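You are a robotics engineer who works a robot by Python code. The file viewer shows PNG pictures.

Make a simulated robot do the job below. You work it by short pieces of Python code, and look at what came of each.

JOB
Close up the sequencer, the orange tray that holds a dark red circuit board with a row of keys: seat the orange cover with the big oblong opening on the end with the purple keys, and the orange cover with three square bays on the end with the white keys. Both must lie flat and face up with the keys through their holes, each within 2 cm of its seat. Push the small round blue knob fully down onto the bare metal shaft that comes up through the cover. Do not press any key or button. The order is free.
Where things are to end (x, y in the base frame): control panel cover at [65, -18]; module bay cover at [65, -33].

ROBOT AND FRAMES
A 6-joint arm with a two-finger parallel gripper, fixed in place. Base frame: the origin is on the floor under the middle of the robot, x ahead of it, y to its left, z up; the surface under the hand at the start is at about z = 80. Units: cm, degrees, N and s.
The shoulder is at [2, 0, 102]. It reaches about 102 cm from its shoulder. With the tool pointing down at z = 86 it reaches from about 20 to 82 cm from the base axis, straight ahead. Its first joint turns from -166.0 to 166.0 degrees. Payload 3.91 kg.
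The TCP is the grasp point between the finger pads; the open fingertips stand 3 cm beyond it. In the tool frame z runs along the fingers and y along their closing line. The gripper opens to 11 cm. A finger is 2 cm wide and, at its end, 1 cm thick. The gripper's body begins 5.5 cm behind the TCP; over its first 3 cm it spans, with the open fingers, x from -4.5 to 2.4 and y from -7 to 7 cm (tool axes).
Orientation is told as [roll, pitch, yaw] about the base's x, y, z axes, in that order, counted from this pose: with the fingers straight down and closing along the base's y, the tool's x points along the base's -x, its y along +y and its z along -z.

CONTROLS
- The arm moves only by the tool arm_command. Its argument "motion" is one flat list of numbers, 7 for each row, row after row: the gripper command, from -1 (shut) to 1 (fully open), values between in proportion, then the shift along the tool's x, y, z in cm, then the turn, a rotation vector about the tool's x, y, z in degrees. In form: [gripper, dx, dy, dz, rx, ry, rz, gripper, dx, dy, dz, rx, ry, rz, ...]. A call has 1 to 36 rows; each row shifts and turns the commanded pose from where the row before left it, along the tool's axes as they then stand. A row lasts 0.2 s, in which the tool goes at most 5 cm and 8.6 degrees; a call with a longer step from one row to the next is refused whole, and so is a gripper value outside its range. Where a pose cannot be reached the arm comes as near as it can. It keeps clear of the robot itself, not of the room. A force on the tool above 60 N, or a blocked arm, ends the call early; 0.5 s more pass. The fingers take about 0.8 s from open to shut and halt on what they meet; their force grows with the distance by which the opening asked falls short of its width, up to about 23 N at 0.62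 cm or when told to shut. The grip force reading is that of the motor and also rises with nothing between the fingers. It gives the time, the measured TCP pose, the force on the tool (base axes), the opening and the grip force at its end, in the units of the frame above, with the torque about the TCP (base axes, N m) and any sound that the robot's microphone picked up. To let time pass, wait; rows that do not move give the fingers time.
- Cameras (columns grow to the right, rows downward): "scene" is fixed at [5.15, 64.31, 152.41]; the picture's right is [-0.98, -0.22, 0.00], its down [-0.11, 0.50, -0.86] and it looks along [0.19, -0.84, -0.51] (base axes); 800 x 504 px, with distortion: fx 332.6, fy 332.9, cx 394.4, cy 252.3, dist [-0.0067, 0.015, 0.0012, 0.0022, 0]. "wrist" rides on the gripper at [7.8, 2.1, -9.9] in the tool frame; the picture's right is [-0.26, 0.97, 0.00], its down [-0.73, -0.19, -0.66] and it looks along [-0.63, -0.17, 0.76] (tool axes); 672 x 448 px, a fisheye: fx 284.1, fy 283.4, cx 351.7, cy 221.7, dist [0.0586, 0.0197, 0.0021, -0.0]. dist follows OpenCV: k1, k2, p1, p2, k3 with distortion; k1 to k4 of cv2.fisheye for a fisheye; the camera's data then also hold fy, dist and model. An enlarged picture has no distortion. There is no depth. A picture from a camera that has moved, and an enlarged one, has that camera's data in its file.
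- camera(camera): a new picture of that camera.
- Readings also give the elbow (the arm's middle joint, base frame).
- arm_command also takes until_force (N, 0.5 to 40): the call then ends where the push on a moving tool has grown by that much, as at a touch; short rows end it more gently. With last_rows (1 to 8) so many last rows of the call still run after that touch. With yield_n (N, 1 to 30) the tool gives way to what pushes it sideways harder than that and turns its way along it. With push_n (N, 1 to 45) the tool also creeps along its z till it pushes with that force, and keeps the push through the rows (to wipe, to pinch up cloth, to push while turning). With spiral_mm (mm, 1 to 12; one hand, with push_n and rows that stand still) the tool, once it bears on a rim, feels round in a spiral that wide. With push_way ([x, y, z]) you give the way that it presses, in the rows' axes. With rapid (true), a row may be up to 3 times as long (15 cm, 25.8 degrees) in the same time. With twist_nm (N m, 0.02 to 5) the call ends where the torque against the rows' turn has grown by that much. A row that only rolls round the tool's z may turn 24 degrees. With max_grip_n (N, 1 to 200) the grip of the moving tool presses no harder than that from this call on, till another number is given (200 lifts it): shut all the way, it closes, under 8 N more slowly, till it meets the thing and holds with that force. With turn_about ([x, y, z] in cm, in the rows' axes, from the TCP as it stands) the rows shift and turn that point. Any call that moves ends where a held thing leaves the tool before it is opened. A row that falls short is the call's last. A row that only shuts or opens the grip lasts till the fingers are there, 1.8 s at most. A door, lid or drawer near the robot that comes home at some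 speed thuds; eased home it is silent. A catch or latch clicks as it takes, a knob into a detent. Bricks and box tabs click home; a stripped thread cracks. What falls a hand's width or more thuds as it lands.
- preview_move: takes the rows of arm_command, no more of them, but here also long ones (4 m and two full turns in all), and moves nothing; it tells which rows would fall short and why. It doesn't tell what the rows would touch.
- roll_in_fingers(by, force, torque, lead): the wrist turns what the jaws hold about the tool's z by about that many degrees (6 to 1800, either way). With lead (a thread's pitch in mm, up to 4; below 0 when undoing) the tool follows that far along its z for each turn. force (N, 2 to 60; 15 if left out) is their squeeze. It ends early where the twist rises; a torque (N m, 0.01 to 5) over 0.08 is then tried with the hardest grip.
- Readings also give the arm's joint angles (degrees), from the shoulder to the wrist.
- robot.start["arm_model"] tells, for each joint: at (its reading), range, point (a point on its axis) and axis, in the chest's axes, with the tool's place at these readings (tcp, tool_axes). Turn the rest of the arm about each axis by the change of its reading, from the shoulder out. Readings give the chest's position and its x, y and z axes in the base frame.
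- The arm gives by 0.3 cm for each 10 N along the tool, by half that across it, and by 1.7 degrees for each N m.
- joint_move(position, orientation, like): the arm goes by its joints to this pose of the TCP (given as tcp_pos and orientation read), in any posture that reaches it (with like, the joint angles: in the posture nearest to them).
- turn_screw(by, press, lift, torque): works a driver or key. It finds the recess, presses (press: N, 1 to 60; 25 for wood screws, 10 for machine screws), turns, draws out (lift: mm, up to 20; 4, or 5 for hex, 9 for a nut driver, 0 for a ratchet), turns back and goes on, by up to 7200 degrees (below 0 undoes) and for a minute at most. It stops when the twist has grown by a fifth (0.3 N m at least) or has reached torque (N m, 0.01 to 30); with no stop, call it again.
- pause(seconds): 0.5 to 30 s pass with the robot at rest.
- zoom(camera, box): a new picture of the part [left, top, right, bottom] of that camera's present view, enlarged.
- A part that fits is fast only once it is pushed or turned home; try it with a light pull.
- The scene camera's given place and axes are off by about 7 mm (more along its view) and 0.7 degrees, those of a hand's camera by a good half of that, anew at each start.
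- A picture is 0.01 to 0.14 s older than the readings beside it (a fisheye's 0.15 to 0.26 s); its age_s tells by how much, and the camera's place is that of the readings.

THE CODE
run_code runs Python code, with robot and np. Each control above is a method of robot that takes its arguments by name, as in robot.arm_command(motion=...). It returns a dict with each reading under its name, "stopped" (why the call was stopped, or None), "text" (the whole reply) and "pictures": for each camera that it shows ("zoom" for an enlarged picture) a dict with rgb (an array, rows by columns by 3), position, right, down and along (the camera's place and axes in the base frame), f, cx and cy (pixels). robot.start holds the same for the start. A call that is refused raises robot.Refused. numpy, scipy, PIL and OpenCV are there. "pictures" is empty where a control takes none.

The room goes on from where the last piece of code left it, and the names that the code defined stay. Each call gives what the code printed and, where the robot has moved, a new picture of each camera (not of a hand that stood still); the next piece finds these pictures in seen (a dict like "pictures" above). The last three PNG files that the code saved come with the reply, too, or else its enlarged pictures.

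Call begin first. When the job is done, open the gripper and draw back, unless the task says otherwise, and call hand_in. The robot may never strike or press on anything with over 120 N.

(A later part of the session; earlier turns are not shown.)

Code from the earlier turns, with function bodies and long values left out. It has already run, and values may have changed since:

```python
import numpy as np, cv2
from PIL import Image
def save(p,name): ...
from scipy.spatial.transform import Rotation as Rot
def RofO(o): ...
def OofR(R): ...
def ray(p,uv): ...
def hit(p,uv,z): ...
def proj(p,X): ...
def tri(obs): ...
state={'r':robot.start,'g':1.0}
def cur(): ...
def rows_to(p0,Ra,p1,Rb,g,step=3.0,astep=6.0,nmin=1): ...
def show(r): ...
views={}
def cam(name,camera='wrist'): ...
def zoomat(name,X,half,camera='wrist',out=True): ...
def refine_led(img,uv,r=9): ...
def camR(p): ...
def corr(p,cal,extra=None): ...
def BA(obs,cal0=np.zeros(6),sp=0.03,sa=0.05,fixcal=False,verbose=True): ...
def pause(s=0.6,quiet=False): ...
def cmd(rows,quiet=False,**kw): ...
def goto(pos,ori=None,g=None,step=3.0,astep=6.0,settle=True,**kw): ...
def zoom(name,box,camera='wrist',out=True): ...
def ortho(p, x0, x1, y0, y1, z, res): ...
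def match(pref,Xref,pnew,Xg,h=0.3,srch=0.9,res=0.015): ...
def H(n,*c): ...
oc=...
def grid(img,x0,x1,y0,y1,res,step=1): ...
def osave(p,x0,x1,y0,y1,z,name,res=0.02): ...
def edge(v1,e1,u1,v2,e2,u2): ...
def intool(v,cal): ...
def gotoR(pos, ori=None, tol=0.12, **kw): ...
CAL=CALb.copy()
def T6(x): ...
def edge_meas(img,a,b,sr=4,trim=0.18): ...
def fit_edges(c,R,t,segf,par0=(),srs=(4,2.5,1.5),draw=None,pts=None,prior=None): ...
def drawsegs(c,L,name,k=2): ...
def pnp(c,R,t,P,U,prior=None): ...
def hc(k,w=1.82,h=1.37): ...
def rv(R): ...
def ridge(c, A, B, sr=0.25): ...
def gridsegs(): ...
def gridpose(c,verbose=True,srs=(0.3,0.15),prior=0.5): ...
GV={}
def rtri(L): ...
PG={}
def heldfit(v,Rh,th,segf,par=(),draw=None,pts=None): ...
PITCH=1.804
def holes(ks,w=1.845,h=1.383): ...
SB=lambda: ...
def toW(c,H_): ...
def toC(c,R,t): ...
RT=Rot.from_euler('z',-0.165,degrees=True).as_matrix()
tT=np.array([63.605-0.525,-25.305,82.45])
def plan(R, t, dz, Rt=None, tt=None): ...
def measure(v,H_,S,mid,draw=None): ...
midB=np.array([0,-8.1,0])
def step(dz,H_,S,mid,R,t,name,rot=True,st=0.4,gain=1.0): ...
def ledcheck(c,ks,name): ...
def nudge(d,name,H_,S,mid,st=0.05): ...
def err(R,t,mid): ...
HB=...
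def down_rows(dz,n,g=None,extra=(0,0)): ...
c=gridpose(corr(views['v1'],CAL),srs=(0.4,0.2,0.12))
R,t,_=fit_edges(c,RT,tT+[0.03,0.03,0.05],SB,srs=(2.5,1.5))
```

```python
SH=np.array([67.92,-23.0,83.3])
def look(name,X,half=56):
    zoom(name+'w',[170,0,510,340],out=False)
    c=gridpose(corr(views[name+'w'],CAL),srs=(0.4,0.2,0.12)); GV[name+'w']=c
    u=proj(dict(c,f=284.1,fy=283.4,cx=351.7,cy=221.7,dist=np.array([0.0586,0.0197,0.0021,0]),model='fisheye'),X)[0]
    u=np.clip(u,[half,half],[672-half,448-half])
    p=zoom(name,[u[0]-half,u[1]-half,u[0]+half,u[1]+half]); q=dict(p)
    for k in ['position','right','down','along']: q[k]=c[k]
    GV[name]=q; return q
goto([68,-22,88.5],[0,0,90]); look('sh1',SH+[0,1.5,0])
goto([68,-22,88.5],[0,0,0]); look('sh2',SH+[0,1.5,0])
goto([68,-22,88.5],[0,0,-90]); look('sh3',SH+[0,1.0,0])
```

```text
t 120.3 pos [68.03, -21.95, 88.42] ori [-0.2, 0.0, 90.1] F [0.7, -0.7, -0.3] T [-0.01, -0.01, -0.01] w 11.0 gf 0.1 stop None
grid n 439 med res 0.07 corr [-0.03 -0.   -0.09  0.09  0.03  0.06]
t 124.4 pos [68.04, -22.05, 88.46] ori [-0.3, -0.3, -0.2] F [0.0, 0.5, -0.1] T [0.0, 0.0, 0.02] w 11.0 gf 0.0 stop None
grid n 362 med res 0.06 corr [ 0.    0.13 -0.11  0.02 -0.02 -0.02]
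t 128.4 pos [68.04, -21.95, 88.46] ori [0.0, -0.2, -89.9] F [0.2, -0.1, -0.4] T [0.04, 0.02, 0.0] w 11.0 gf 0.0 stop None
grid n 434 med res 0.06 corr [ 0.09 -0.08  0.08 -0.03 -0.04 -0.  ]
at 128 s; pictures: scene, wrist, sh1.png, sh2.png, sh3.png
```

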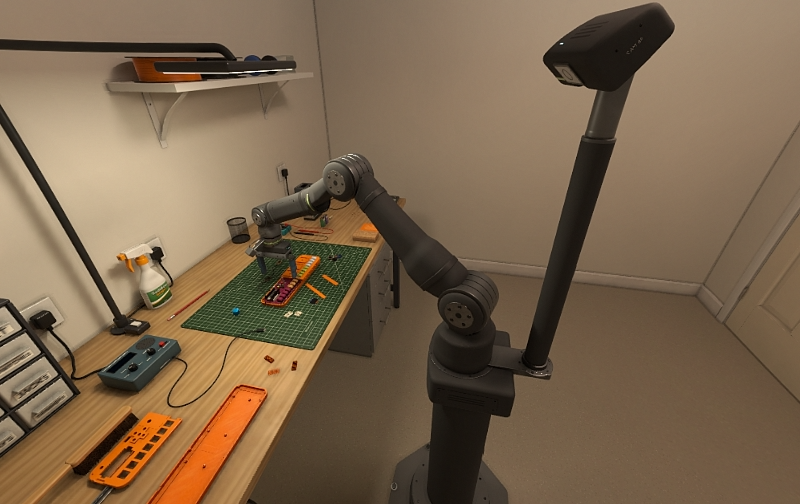

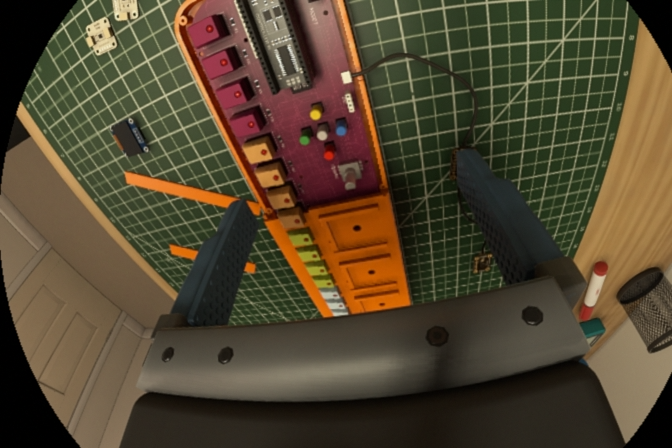

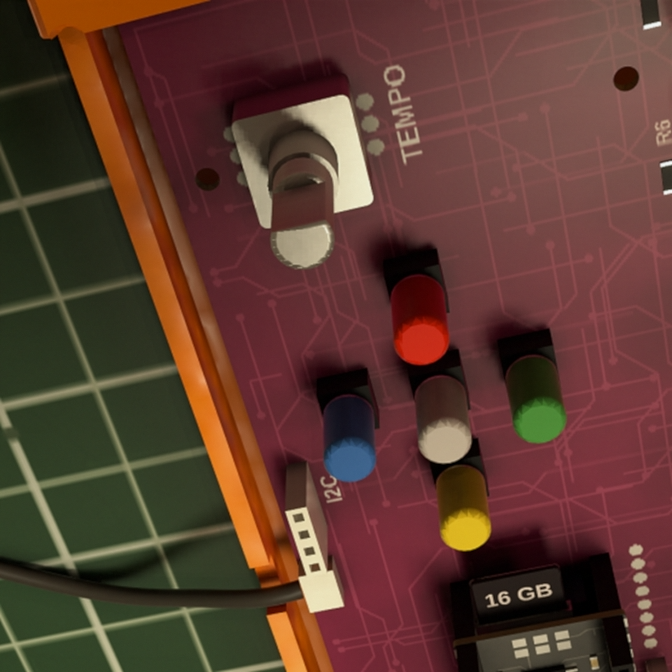

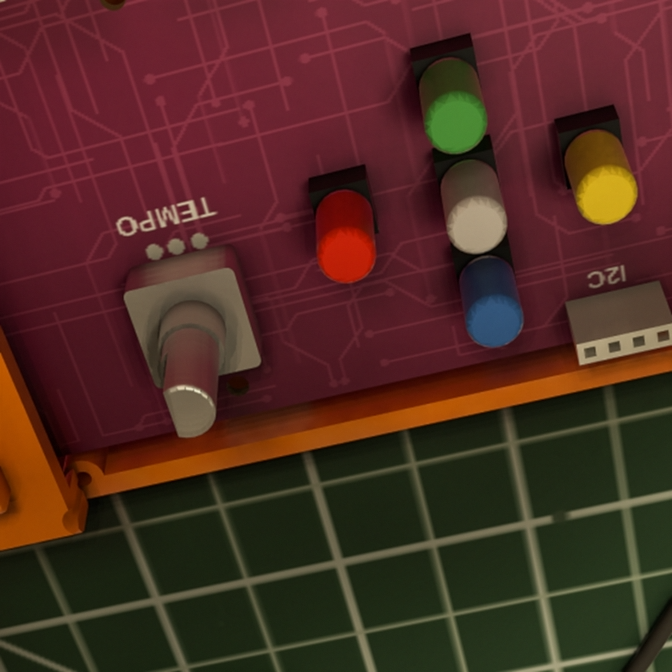

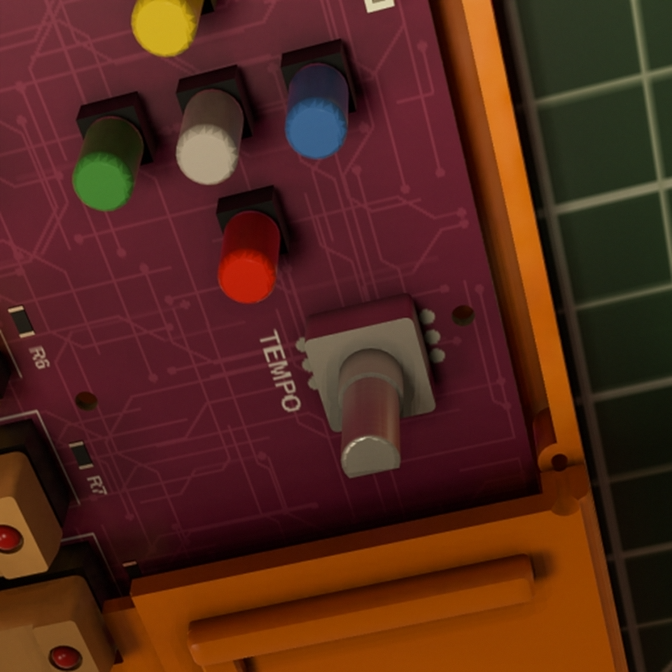

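```python
for k,us in dict(shaft=[(302,241),(189,410),(370,460)],red=[(422,341),(348,255),(246,277)],gry=[(445,440),(476,226),(207,156)],yel=[(465,528),(606,197),(163,25)],grn=[(540,420),(455,123),(103,183)],blu=[(350,459),(494,321),(315,130)]).items():
    X,e=tri([(GV['sh%d'%(i+1)],u) for i,u in enumerate(us)]); print(k,X,e); PG[k+'T']=X
zt=PG['shaftT'][2]
ims=[grid(ortho(GV['sh%d'%i],67,69,-24,-22,zt,0.005),67,69,-24,-22,0.005,0.2) for i in (1,2,3)]
Image.fromarray(np.hstack([np.array(i) for i in ims])).save('a.png')
KN=np.array([74.8,-4.5,81.3])
goto([72,-8,90],[0,0,-90],settle=False)
goto([74,-4,88],[0,0,-90]); look('k1',KN)
goto([76,-5,88],[0,0,0]); look('k2',KN)
```

```text
shaft [ 67.93 -23.    83.7 ] [array([-1. ,  1.4]), array([-2.6,  0.6]), array([-1.4, -1.9])]
red [ 67.14 -21.17  82.85] [array([-1.5,  0.9]), array([-1.6,  0. ]), array([-1.7, -0.9])]
gry [ 67.15 -19.9   82.84] [array([-1.9,  0.7]), array([-0.8, -0.6]), array([-1.8, -0.2])]
yel [ 67.17 -18.65  82.84] [array([-1.3,  1.2]), array([-1.2, -1.4]), array([-0.6, -0.1])]
grn [ 66.11 -19.9   82.84] [array([-1.9,  0.3]), array([-0.7, -0.2]), array([-2.1, -0.2])]
blu [ 68.21 -19.91  82.84] [array([-1.3,  0.6]), array([-1. , -0.2]), array([-1.5, -0.5])]
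t 129.8 pos [71.93, -7.93, 89.84] ori [0.0, -0.3, -89.9] F [-0.1, 0.6, 0.7] T [-0.03, 0.02, -0.01] w 11.0 gf 0.1 stop None
t 131.4 pos [73.9, -4.09, 87.93] ori [0.0, -0.2, -89.9] F [0.7, -0.2, -0.3] T [-0.01, -0.02, 0.02] w 11.0 gf 0.0 stop None
grid n 557 med res 0.06 corr [ 0.12  0.08 -0.02 -0.06 -0.09  0.05]
t 135.6 pos [75.84, -5.08, 87.99] ori [0.0, 0.0, 0.1] F [0.3, -0.8, -0.8] T [-0.01, 0.02, 0.0] w 11.0 gf 0.0 stop None
grid n 390 med res 0.09 corr [ 0.14 -0.02  0.03  0.05 -0.17  0.06]
at 136 s; pictures: scene, wrist, a.png, k1.png, k2.png
```

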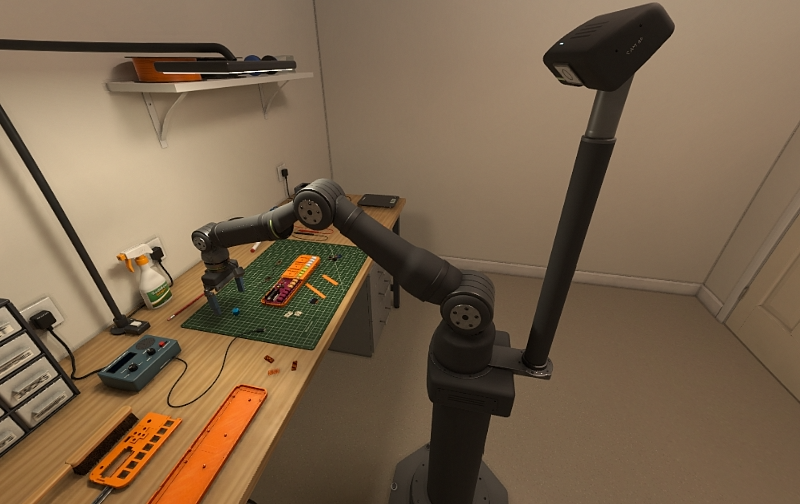

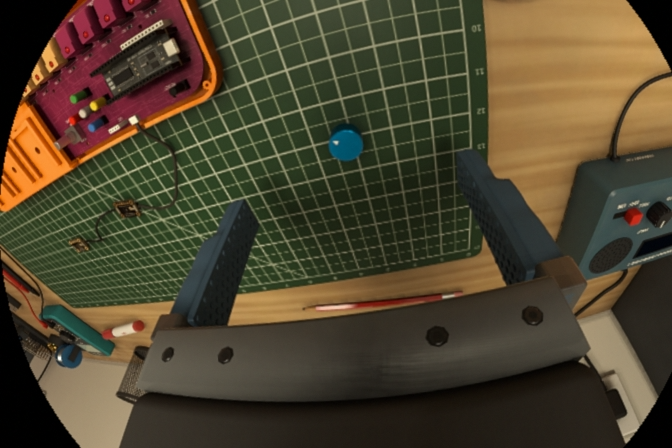

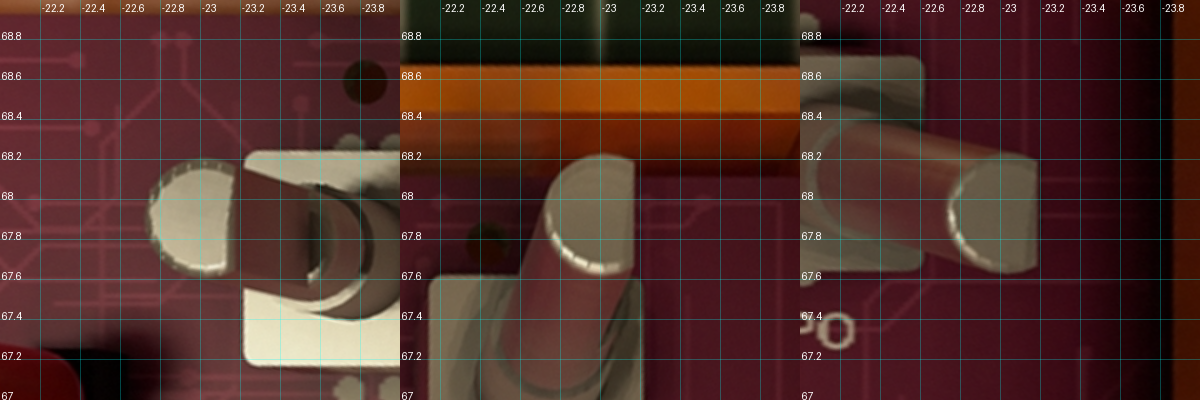

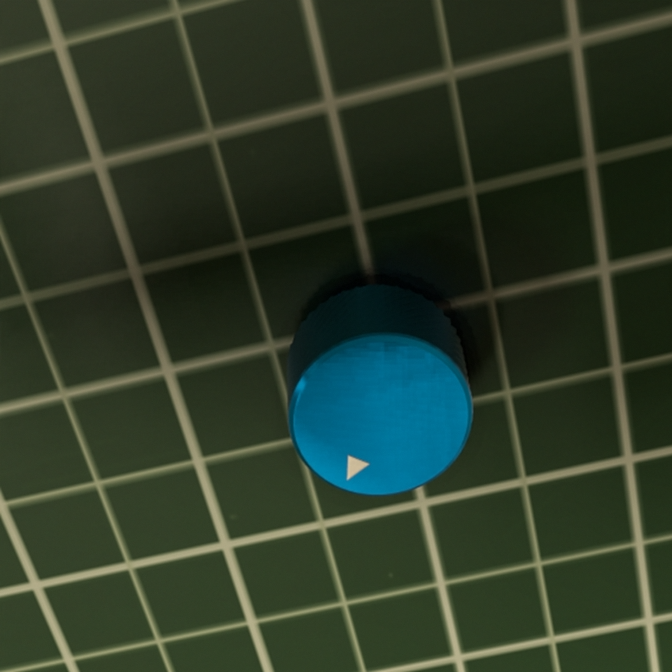

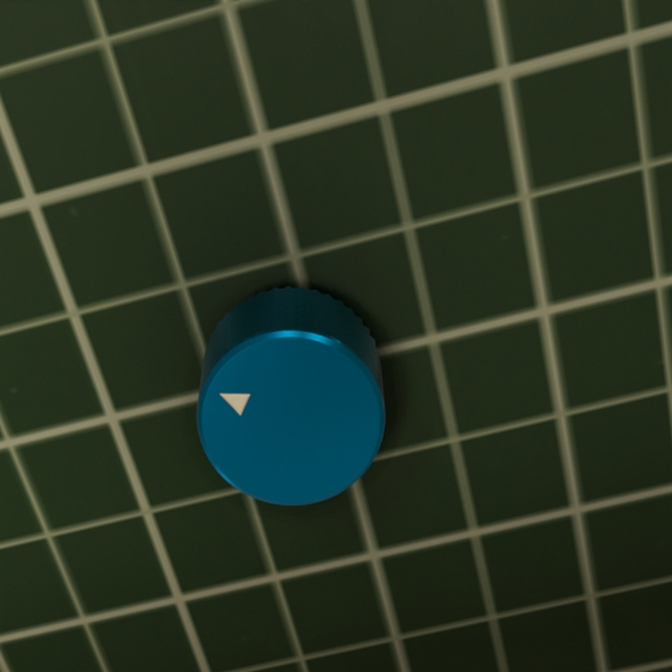

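```python
SC=lambda:holes(range(1,8))
def hc(k,w=1.845,h=1.383):
    y=-(k-8)*PITCH; return [[-w/2,y+h/2,0],[w/2,y+h/2,0],[w/2,y-h/2,0],[-w/2,y-h/2,0]]
midC=np.array([0,7.2,0]); CP={}
for v in ['c1','c2','c3','c4']:
    c=corr(views[v],CAL); P=[];U=[]
    for k in (1,2,7):
        for s_,p_ in zip('abcd',hc(k)):
            if 'k%d%s'%(k,s_) in oc[v]: P.append(p_);U.append(oc[v]['k%d%s'%(k,s_)])
    R,t=pnp(c,np.eye(3),np.array([65.95,30.4,81]),P,U)
    R,t,_=fit_edges(c,R,t,SC,srs=(2.5,1.5)); print(v,rv(R),t+R@midC); CP[v]=(c,R,t)
# other holes in the cover's own frame
MC={}
for k in ['sh','B','F','rs','gry','red','yel','grn','blu']:
    L=[]
    for v,(c,R,t) in CP.items():
        if k in oc[v]:
            q=dict(c); q['position']=R.T@(c['position']-t)
            for a in ['right','down','along']: q[a]=R.T@c[a]
            L.append((q,oc[v][k]))
    MC[k],e=rtri(L); X=tT+RT@MC[k]; ref=PG.get({'sh':'shaftT'}.get(k,k+'T'),PG.get(k))
    print(k,MC[k],'seated',X,'tray',ref)
goto([70,0,93],[0,0,0],settle=False)
goto([66,20,93],[0,0,90],settle=False)
goto([66.3,40.6,87.5],[0,0,89.7],g=0.04)
zoom('c5',[190,0,490,300])
```

```text
pnp rms 0.86
edges 53 median res 0.04 par []
c1 [ 1.54  0.61 -0.23] [65.9  37.44 81.04]
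pnp rms 0.86
edges 56 median res 0.08 par []
c2 [ 1.68  0.49 -0.08] [65.87 37.58 80.92]
pnp rms 0.85
edges 55 median res 0.07 par []
c3 [ 1.38 -2.33 -0.27] [66.06 37.52 80.91]
pnp rms 0.85
edges 56 median res 0.08 par []
c4 [ 1.2  -0.52 -0.12] [66.07 37.62 80.91]
sh [4.85 2.26 0.04] seated [ 67.94 -23.06  82.49] tray [ 67.93 -23.    83.7 ]
B [-1.78  0.42  0.02] seated [ 61.31 -24.88  82.47] tray [ 61.33 -24.9   81.58]
F [ 6.11 13.8  -0.04] seated [ 69.23 -11.53  82.41] tray None
rs [ 5.59 12.43 -0.04] seated [ 68.71 -12.89  82.41] tray None
gry [4.03 5.42 0.27] seated [ 67.13 -19.9   82.72] tray [ 67.15 -19.9   82.84]
red [4.03 4.12 0.32] seated [ 67.12 -21.2   82.77] tray [ 67.14 -21.17  82.85]
yel [4.06 6.65 0.29] seated [ 67.16 -18.66  82.74] tray [ 67.17 -18.65  82.84]
grn [3.01 5.38 0.31] seated [ 66.11 -19.94  82.76] tray [ 66.11 -19.9   82.84]
blu [5.1  5.4  0.34] seated [ 68.2  -19.92  82.79] tray [ 68.21 -19.91  82.84]
t 136.8 pos [69.88, -0.13, 93.0] ori [0.0, -0.1, 0.1] F [-0.5, 0.2, 0.1] T [-0.02, -0.03, -0.04] w 11.0 gf 0.2 stop None
t 140.3 pos [65.82, 20.08, 92.92] ori [-0.2, 0.3, 90.0] F [0.2, 0.3, -0.1] T [0.01, -0.03, 0.01] w 11.0 gf 0.2 stop None
t 143.1 pos [66.05, 40.47, 87.37] ori [0.0, 0.2, 89.9] F [0.0, 0.1, 0.1] T [-0.01, -0.01, -0.01] w 5.71 gf 0.1 stop None
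at 143 s; pictures: scene, wrist, c5.png
```

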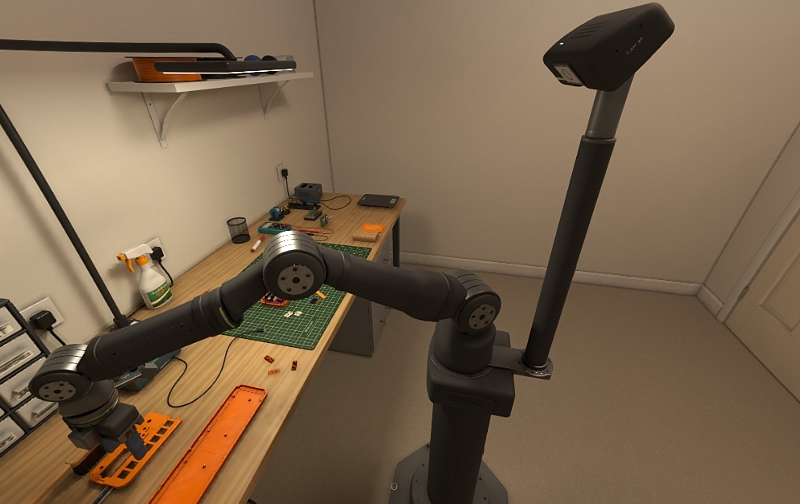

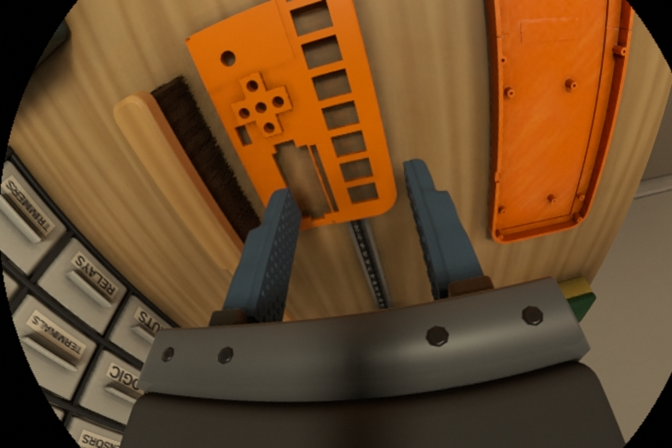

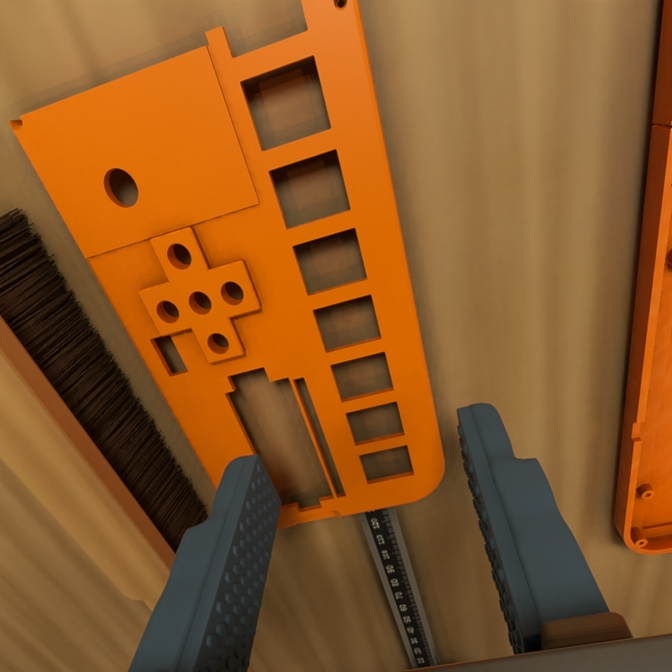

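```python
goto(state['cp']+[0.05,0.1,-2.6],step=0.8)
zoom('c6',[190,0,490,300])
c=corr(views['c6'],CAL); R,t=CP['c4'][1:]
R,t=pnp(c,R,t,[MC[k] for k in MC],proj(c,np.array([MC[k] for k in MC])@R.T+t))
R,t,_=fit_edges(c,R,t,SC,srs=(7,4,2.5,1.5)); print(rv(R),t+R@midC)
CAMT=np.mean([intool(views[v],CAL)['position'] for v in views if 'tcp' in views[v] and views[v].get('cam')=='wrist' and 'cmd' in views[v]],0); print('camera in tool',CAMT)
def tcpof(c,v): tR=views[v]['tcp'][1]; return c['position']-tR@CAMT
print('TCP in cover frame',R.T@(tcpof(c,'c6')-t))
```

```text
t 145.0 pos [66.22, 40.84, 84.87] ori [0.0, 0.2, 89.9] F [0.4, 0.1, 1.0] T [0.0, 0.04, 0.02] w 5.71 gf 0.0 stop None
pnp rms 0.0
edges 56 median res 0.13 par []
[ 1.37 -1.28 -0.18] [66.07 37.72 80.99]
camera in tool [ 7.92  2.13 -8.91]
TCP in cover frame [ 0.31 10.4   3.83]
at 145 s; pictures: scene, wrist, c6.png
```

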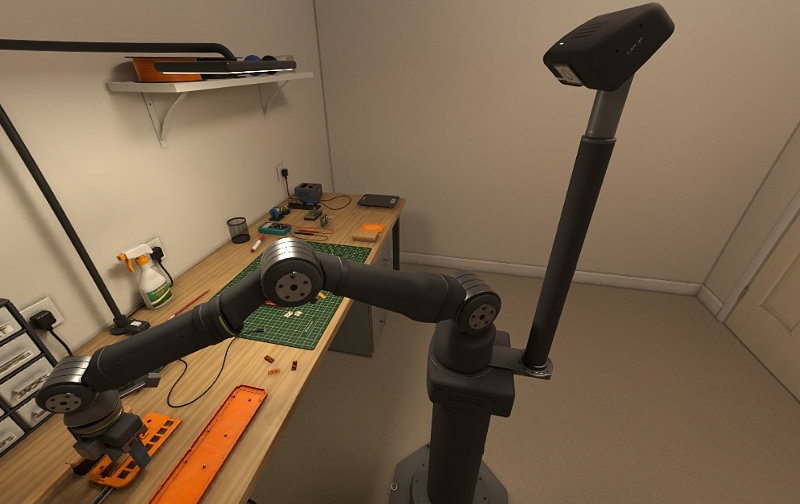

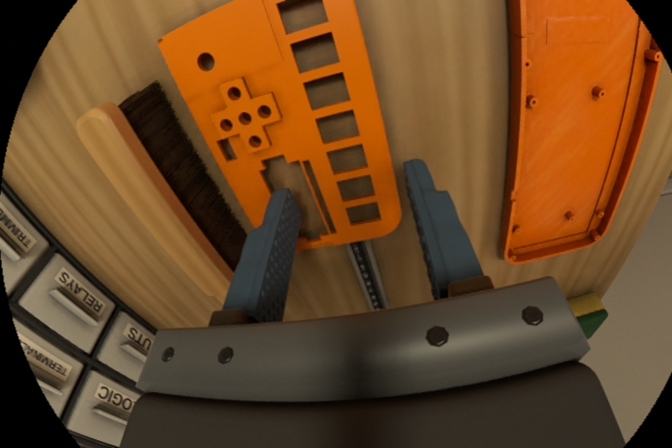

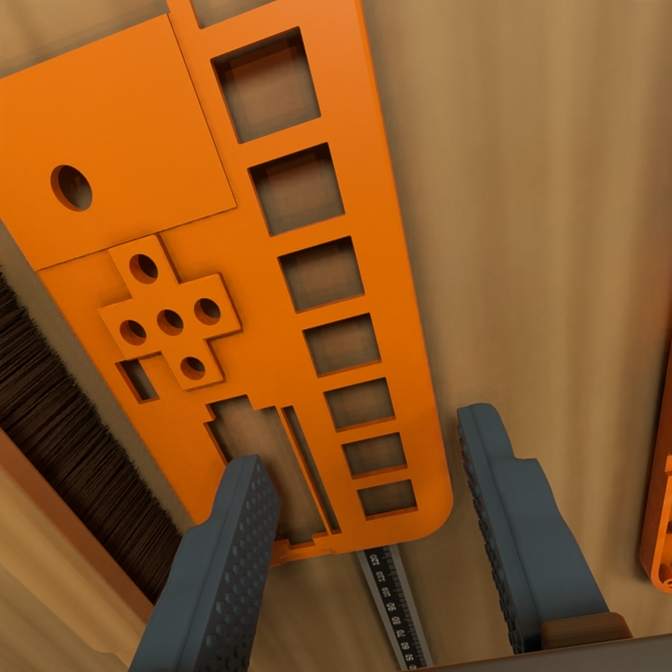

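```python
r=cmd(down_rows(1.5,12,extra=(-0.05,0)),until_force=3)
pause(0.6)
if not r['stopped']:
    r=cmd([[-1,0,0,0,0,0,0]]*6,max_grip_n=6)
    pause(0.8)
zoom('c7',[190,0,490,300])
```

```text
t 147.6 pos [66.36, 40.77, 83.27] ori [0.0, 0.2, 89.9] F [0.1, 0.0, -0.6] T [0.0, -0.03, 0.0] w 5.71 gf 0.0 stop None
t 148.2 pos [66.36, 40.77, 83.28] ori [0.0, 0.2, 89.9] F [-0.6, 0.7, -1.2] T [0.03, 0.01, -0.04] w 5.71 gf 0.0 stop None
t 150.6 pos [66.36, 40.77, 83.28] ori [0.0, 0.2, 89.9] F [-0.6, 0.3, 0.6] T [-0.01, 0.02, 0.01] w 4.53 gf 5.8 stop None
t 151.4 pos [66.36, 40.77, 83.28] ori [0.0, 0.2, 89.9] F [-0.1, 0.1, 0.3] T [-0.01, 0.0, 0.0] w 4.53 gf 5.9 stop None
at 151 s; pictures: scene, wrist, c7.png
```

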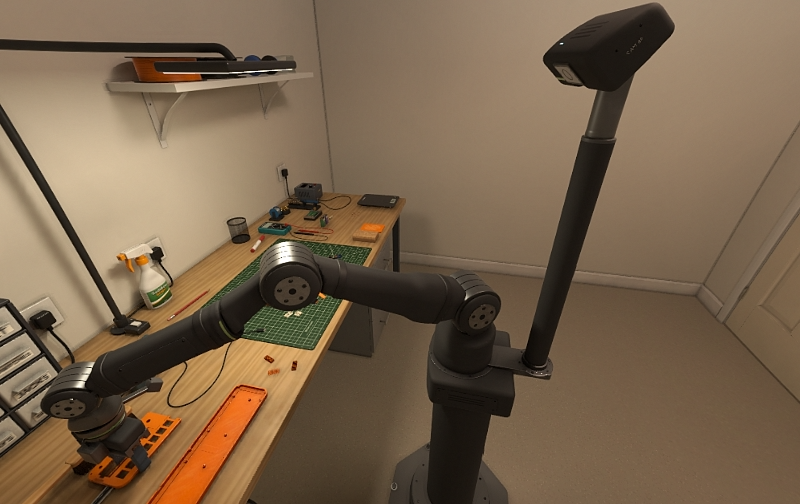

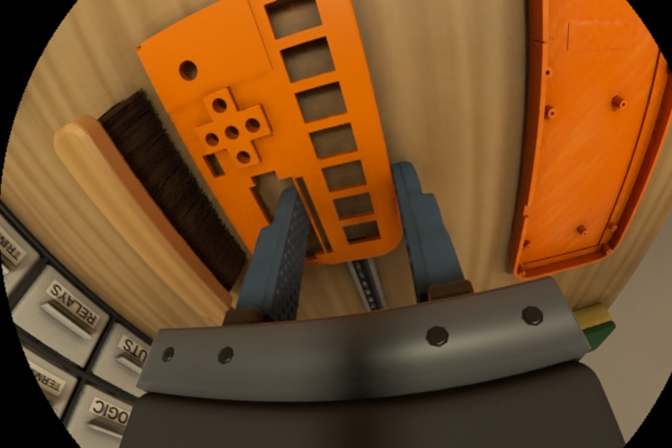

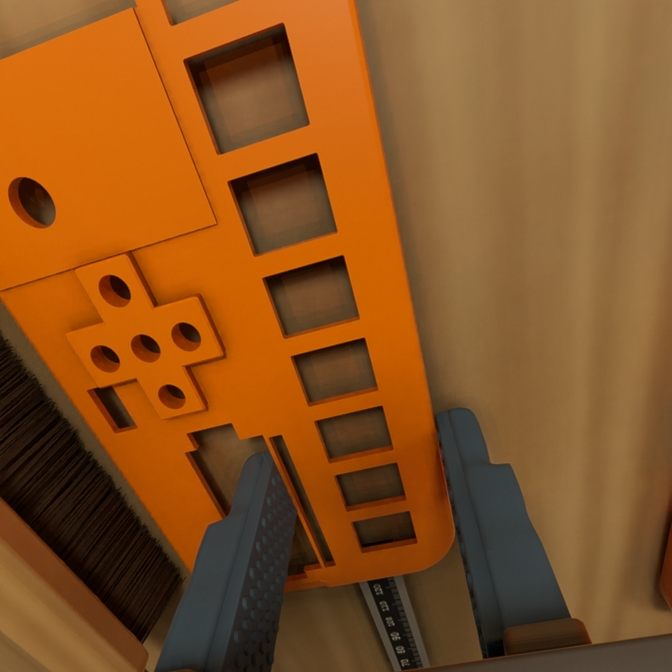

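```python
goto(state['cp']+[0,0,0.5],step=0.15)
goto(state['cp']+[-2.0,-1.3,0],step=0.3)
zoom('c8',[190,0,490,300])
zoomat('s3',[66,38,81],55,camera='scene')
```

```text
t 153.2 pos [66.36, 40.59, 83.78] ori [0.0, 0.1, 89.9] F [0.3, 0.3, -0.5] T [0.01, -0.02, 0.01] w 4.53 gf 6.0 stop None
t 155.8 pos [64.31, 39.47, 83.73] ori [0.0, 0.1, 89.9] F [-0.4, -0.1, 0.0] T [0.01, 0.02, 0.0] w 4.53 gf 5.8 stop None
at 156 s; pictures: scene, wrist, c8.png, s3.png
```

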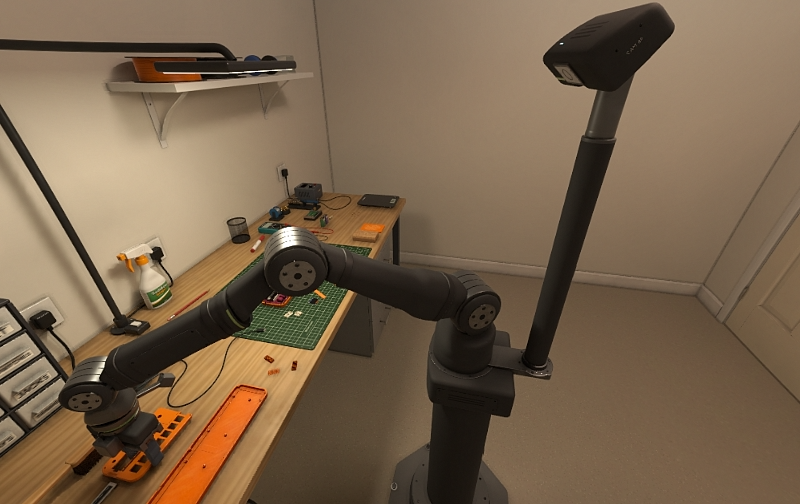

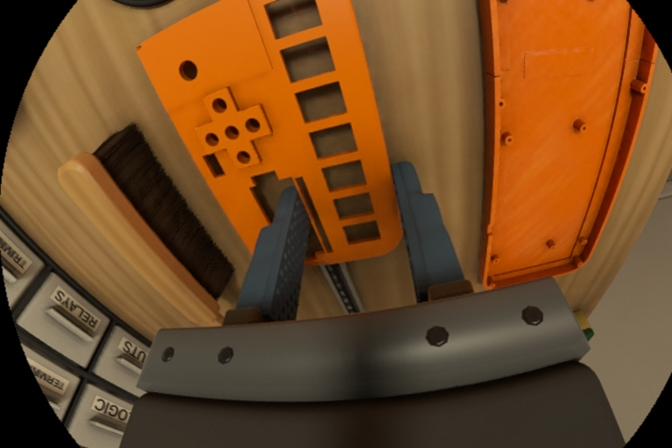

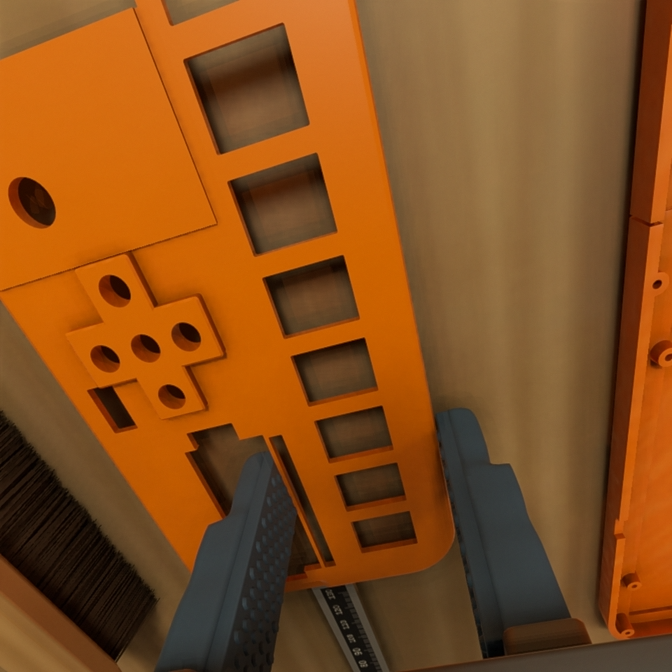

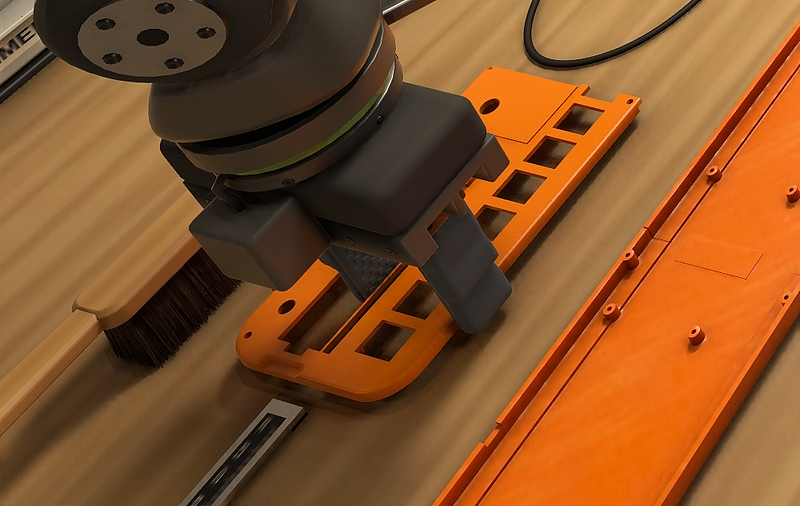

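```python
r=cmd(down_rows(0.62,8),until_force=3)
r=cmd([[0.04,0,0,0,0,0,0]]*4); pause(0.6)
goto(state['cp']+[0,0,3.2],step=0.6)
goto([66.6,36.4,86.3],[0,0,89.7],g=0.93,step=1.0)
zoom('c9',[170,0,510,340])
```

```text
t 157.8 pos [64.22, 39.54, 83.16] ori [0.0, 0.2, 89.9] F [0.1, 1.3, -0.3] T [-0.04, 0.01, 0.03] w 4.53 gf 6.2 stop None
t 159.1 pos [64.22, 39.54, 83.17] ori [0.0, 0.2, 89.9] F [-0.9, 0.4, 0.5] T [0.02, 0.02, 0.01] w 5.74 gf 0.0 stop None
t 159.7 pos [64.22, 39.54, 83.16] ori [0.0, 0.2, 89.9] F [0.0, -0.3, -0.3] T [0.01, -0.02, 0.03] w 5.74 gf 0.1 stop None
t 162.0 pos [64.32, 39.47, 86.3] ori [0.0, 0.2, 89.9] F [-0.6, 0.0, 0.9] T [0.01, -0.04, -0.01] w 5.74 gf 0.0 stop None
t 164.0 pos [66.57, 36.52, 86.2] ori [-0.1, 0.3, 89.5] F [-0.9, -0.7, 0.3] T [-0.02, 0.0, 0.0] w 10.59 gf 0.0 stop None
at 164 s; pictures: scene, wrist, c9.png
```

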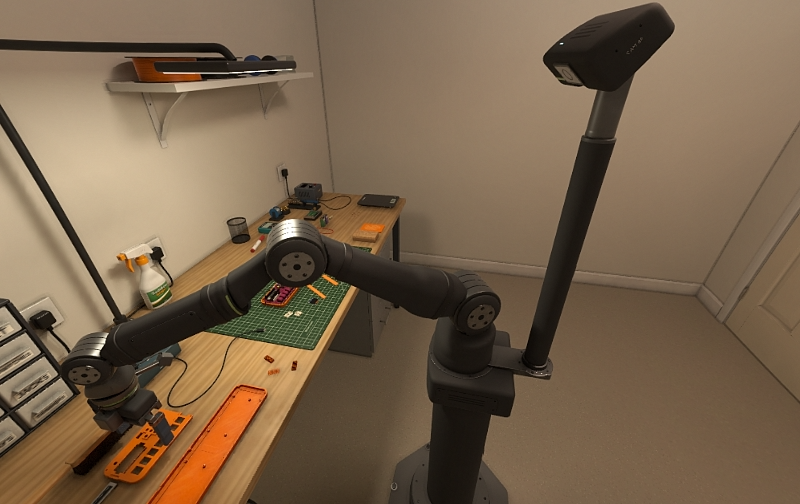

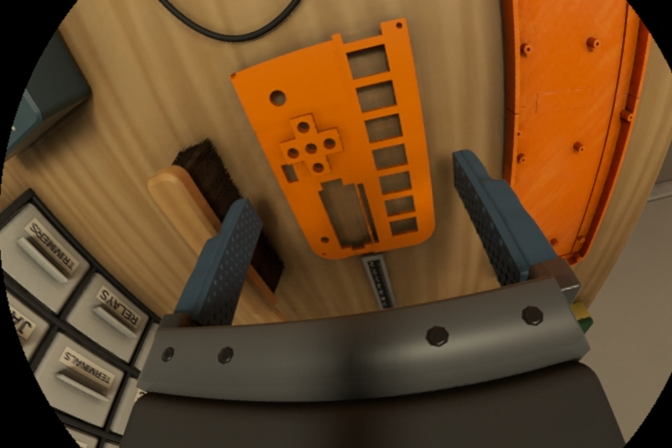

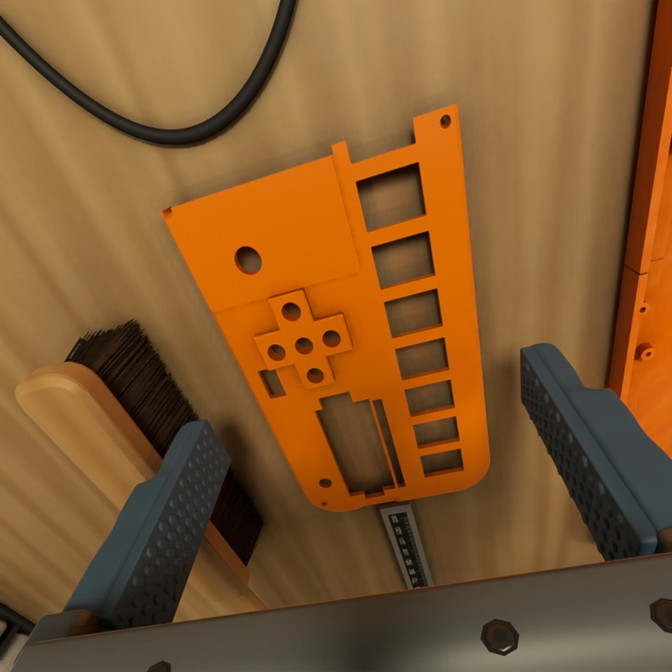

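```python
c=corr(views['c9'],CAL)
R,t=pnp(c,np.eye(3),np.array([64,29,80.8]),hc(7)+hc(1)+[MC[k] for k in ['sh','gry','B','rs','F']],[(427,214),(367,233),(356,181),(419,162),(464,470),(424,478),(420,456),(461,448),(248,260),(304,345),(446,121),(325,483),(324,504)])
print(rv(R),t+R@midC)
R,t,_=fit_edges(c,R,t,SC,srs=(2.5,1.5),pts=[(MC['sh'],(248,260)),(MC['rs'],(325,483)),(MC['gry'],(304,345))]); print(rv(R),t+R@midC)
gp=t+R@np.array([2.33,7.3,0]); tc=tcpof(c,'c9'); print('grasp',gp,'tcp',tc)
RC0,tC0=R,t
yaw=rv(R)[2]
goto(state['cp']+[gp[0]-tc[0],gp[1]-tc[1],-2.3],[0,-0.2,89.7+(yaw+0.5)*0.6],step=0.6)
r=cmd(down_rows(1.2,14),until_force=3)
pause(0.6)
zoom('c10',[170,0,510,340])
```

```text
pnp rms 0.45
[ 0.07 -0.6  -0.43] [64.29 36.42 80.66]
edges 56 median res 0.08 par []
[-0.05 -0.66 -0.37] [64.31 36.41 80.65]
grasp [66.64 36.5  80.68] tcp [66.68 36.53 86.06]
t 165.8 pos [66.65, 36.32, 83.78] ori [0.0, -0.1, 90.0] F [0.1, 0.6, 0.5] T [-0.01, 0.0, -0.02] w 10.59 gf 0.0 stop None
t 168.5 pos [66.54, 36.45, 82.98] ori [0.0, -0.1, 90.0] F [0.2, -0.6, 0.4] T [0.07, -0.03, -0.02] w 10.61 gf 0.2 stop stopped in row 11: the force on the tool changed by as much as was asked; the commanded pose now lies on the row's line, as far along as the tool got
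t 169.1 pos [66.54, 36.45, 82.98] ori [0.0, -0.1, 90.0] F [0.2, -0.3, 0.2] T [0.01, 0.01, 0.0] w 10.59 gf 0.1 stop None
at 169 s; pictures: scene, wrist, c10.png
```

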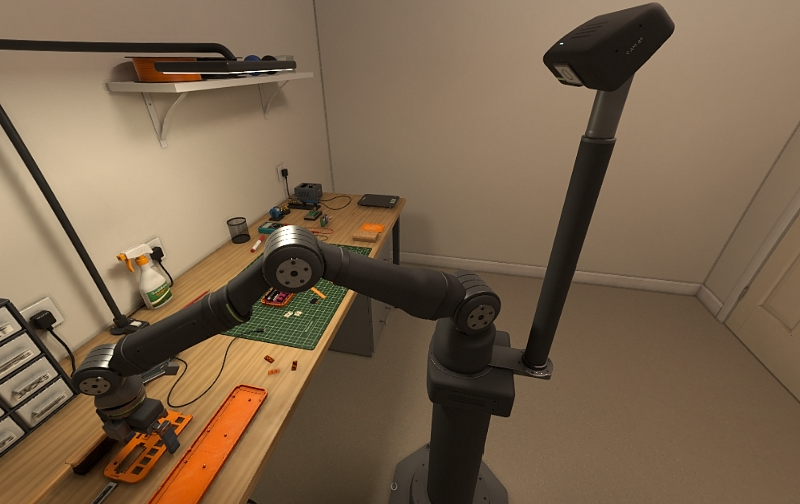

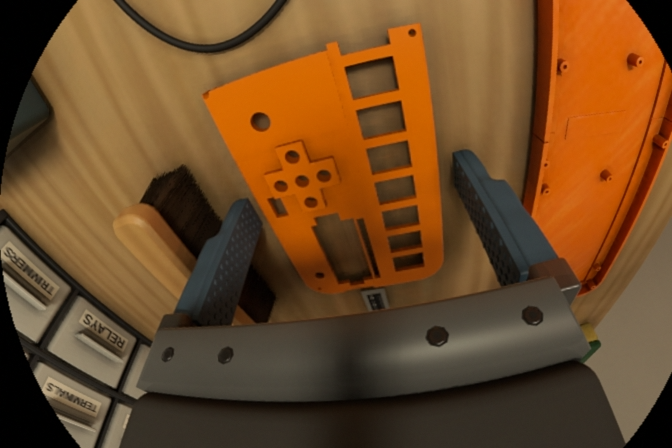

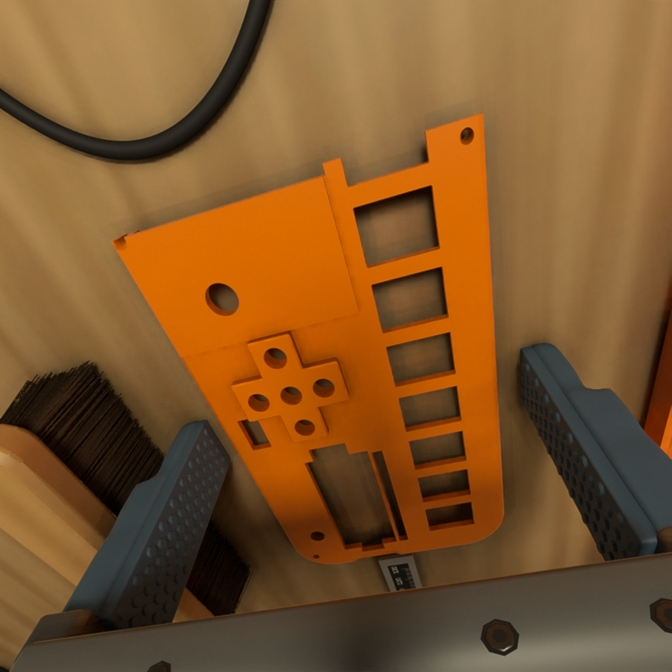

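```python
goto(state['cp']+[0.03,0,0.12])
r=cmd([[0.75,0,0,0,0,0,0]]*3,max_grip_n=6)
r=cmd([[-1,0,0,0,0,0,0]]*5,max_grip_n=6)
r=cmd([[-1,0,0,0,0,0,0]]*4,max_grip_n=16)
goto(state['cp']+[0,0,1.5],step=0.3)
goto(state['cp']+[0,0,6.5],step=1)
zoom('c11',[170,0,510,340])
zoomat('s3',state['cp']+[0,0,-2.5],70,camera='scene')
```

```text
t 170.3 pos [66.65, 36.38, 83.16] ori [0.0, -0.1, 90.0] F [0.4, 0.4, -0.3] T [0.02, -0.01, -0.02] w 10.59 gf 0.1 stop None
t 172.1 pos [66.64, 36.38, 83.16] ori [0.0, -0.1, 90.0] F [-1.0, 0.6, 0.4] T [0.02, -0.02, -0.01] w 10.07 gf 0.1 stop None
t 174.1 pos [66.65, 36.38, 83.16] ori [0.0, -0.1, 90.0] F [-0.3, 0.4, 0.1] T [0.04, -0.01, -0.02] w 9.04 gf 6.1 stop None
t 175.0 pos [66.65, 36.38, 83.16] ori [0.0, -0.1, 90.0] F [-0.6, 0.5, -0.7] T [-0.03, 0.0, -0.01] w 9.0 gf 13.0 stop None
t 177.0 pos [66.52, 36.44, 84.66] ori [0.0, -0.1, 90.0] F [-0.2, 0.2, -0.7] T [-0.02, -0.01, -0.02] w 9.0 gf 12.7 stop None
t 179.5 pos [66.67, 36.4, 91.2] ori [0.0, -0.1, 90.0] F [-0.1, -0.4, -0.9] T [0.02, -0.02, -0.03] w 9.0 gf 13.3 stop None
at 180 s; pictures: scene, wrist, c11.png, s3.png
```

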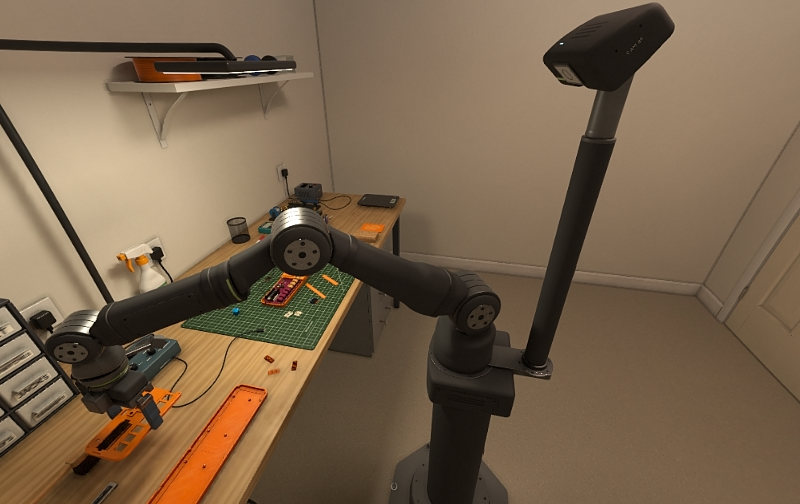

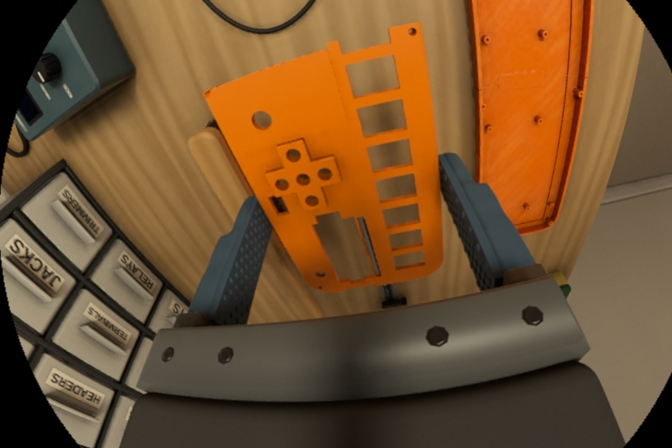

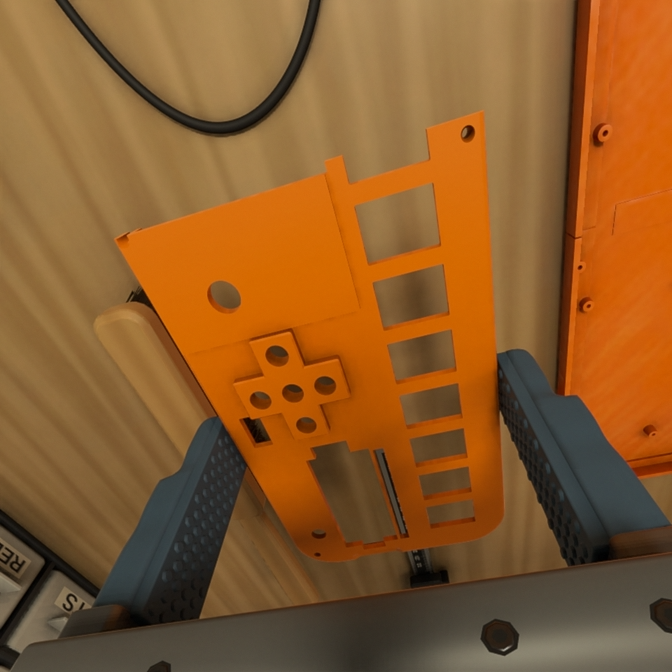

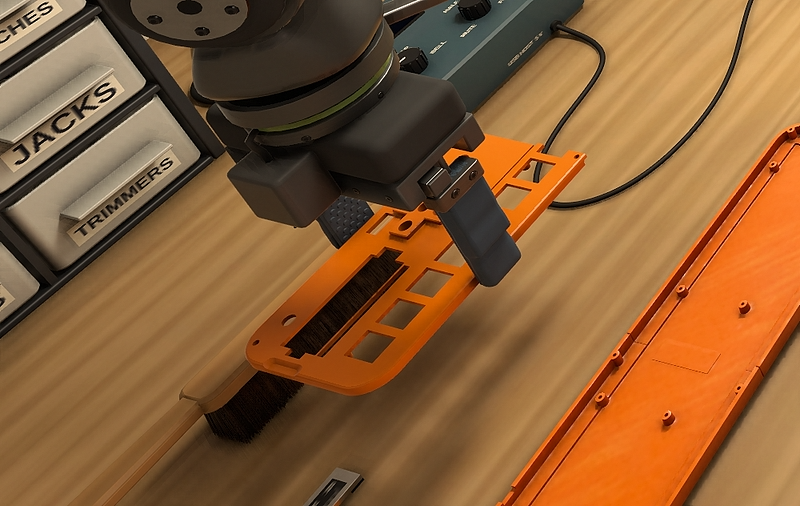

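```python
c=corr(views['c10'],CAL)
R,t=pnp(c,RC0,tC0,hc(7)+hc(1),[(440,247),(367,268),(353,208),(432,186),(473,521),(430,529),(425,509),(470,501)],prior=np.array([0,0,0,0,5,0]))
R=Rot.from_rotvec(rv(R)*[1,0,1],degrees=True).as_matrix()
R,t,_=fit_edges(c,R,t,SC,srs=(2.5,1.5),prior=np.array([0,0,0,0,20,0])); print(rv(R),t+R@midC)
def circ(x,y,z,r,n=10):
    a=np.arange(n+1)*2*np.pi/n; P=np.c_[x+r*np.cos(a),y+r*np.sin(a),z+0*a]; return list(zip(P[:-1],P[1:]))
def extra(x1,x2,sx,sy,sr):
    return [(np.array([x1,8.7,0]),np.array([x1,11,0])),(np.array([x1,11,0]),np.array([x1,13.4,0])),(np.array([x2,8.7,0]),np.array([x2,11,0])),(np.array([x2,11,0]),np.array([x2,13.4,0]))]+circ(sx,sy,0.06,sr)
R2,t2,par=fit_edges(c,R,t,lambda *a:SC()+extra(*a),(1.92,4.62,4.85,2.26,0.44),srs=(3,2,1.5),prior=np.array([0,0,0,0,20,0]),draw='a.png'); print(rv(R2),t2+R2@midC)
SC2=lambda par=tuple(par):SC()+extra(*par)
HC=toC(c,R2,t2)
c=corr(views['c11'],CAL); R,t,_=fit_edges(c,*toW(c,HC),SC2,srs=(5,3,1.5),draw='b.png'); HC=toC(c,R,t); print(rv(R),t+R@midC)
```

```text
pnp rms 0.65
edges 56 median res 0.05 par []
[-0.05 -0.   -0.3 ] [64.35 36.37 80.79]
edges 84 median res 0.05 par [1.9  4.62 4.84 2.29 0.45]
[-0.05 -0.   -0.3 ] [64.36 36.37 80.79]
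edges 81 median res 0.08 par []
[-0.11  0.01 -0.28] [64.18 36.36 88.96]
at 180 s; pictures: a.png, b.png
```

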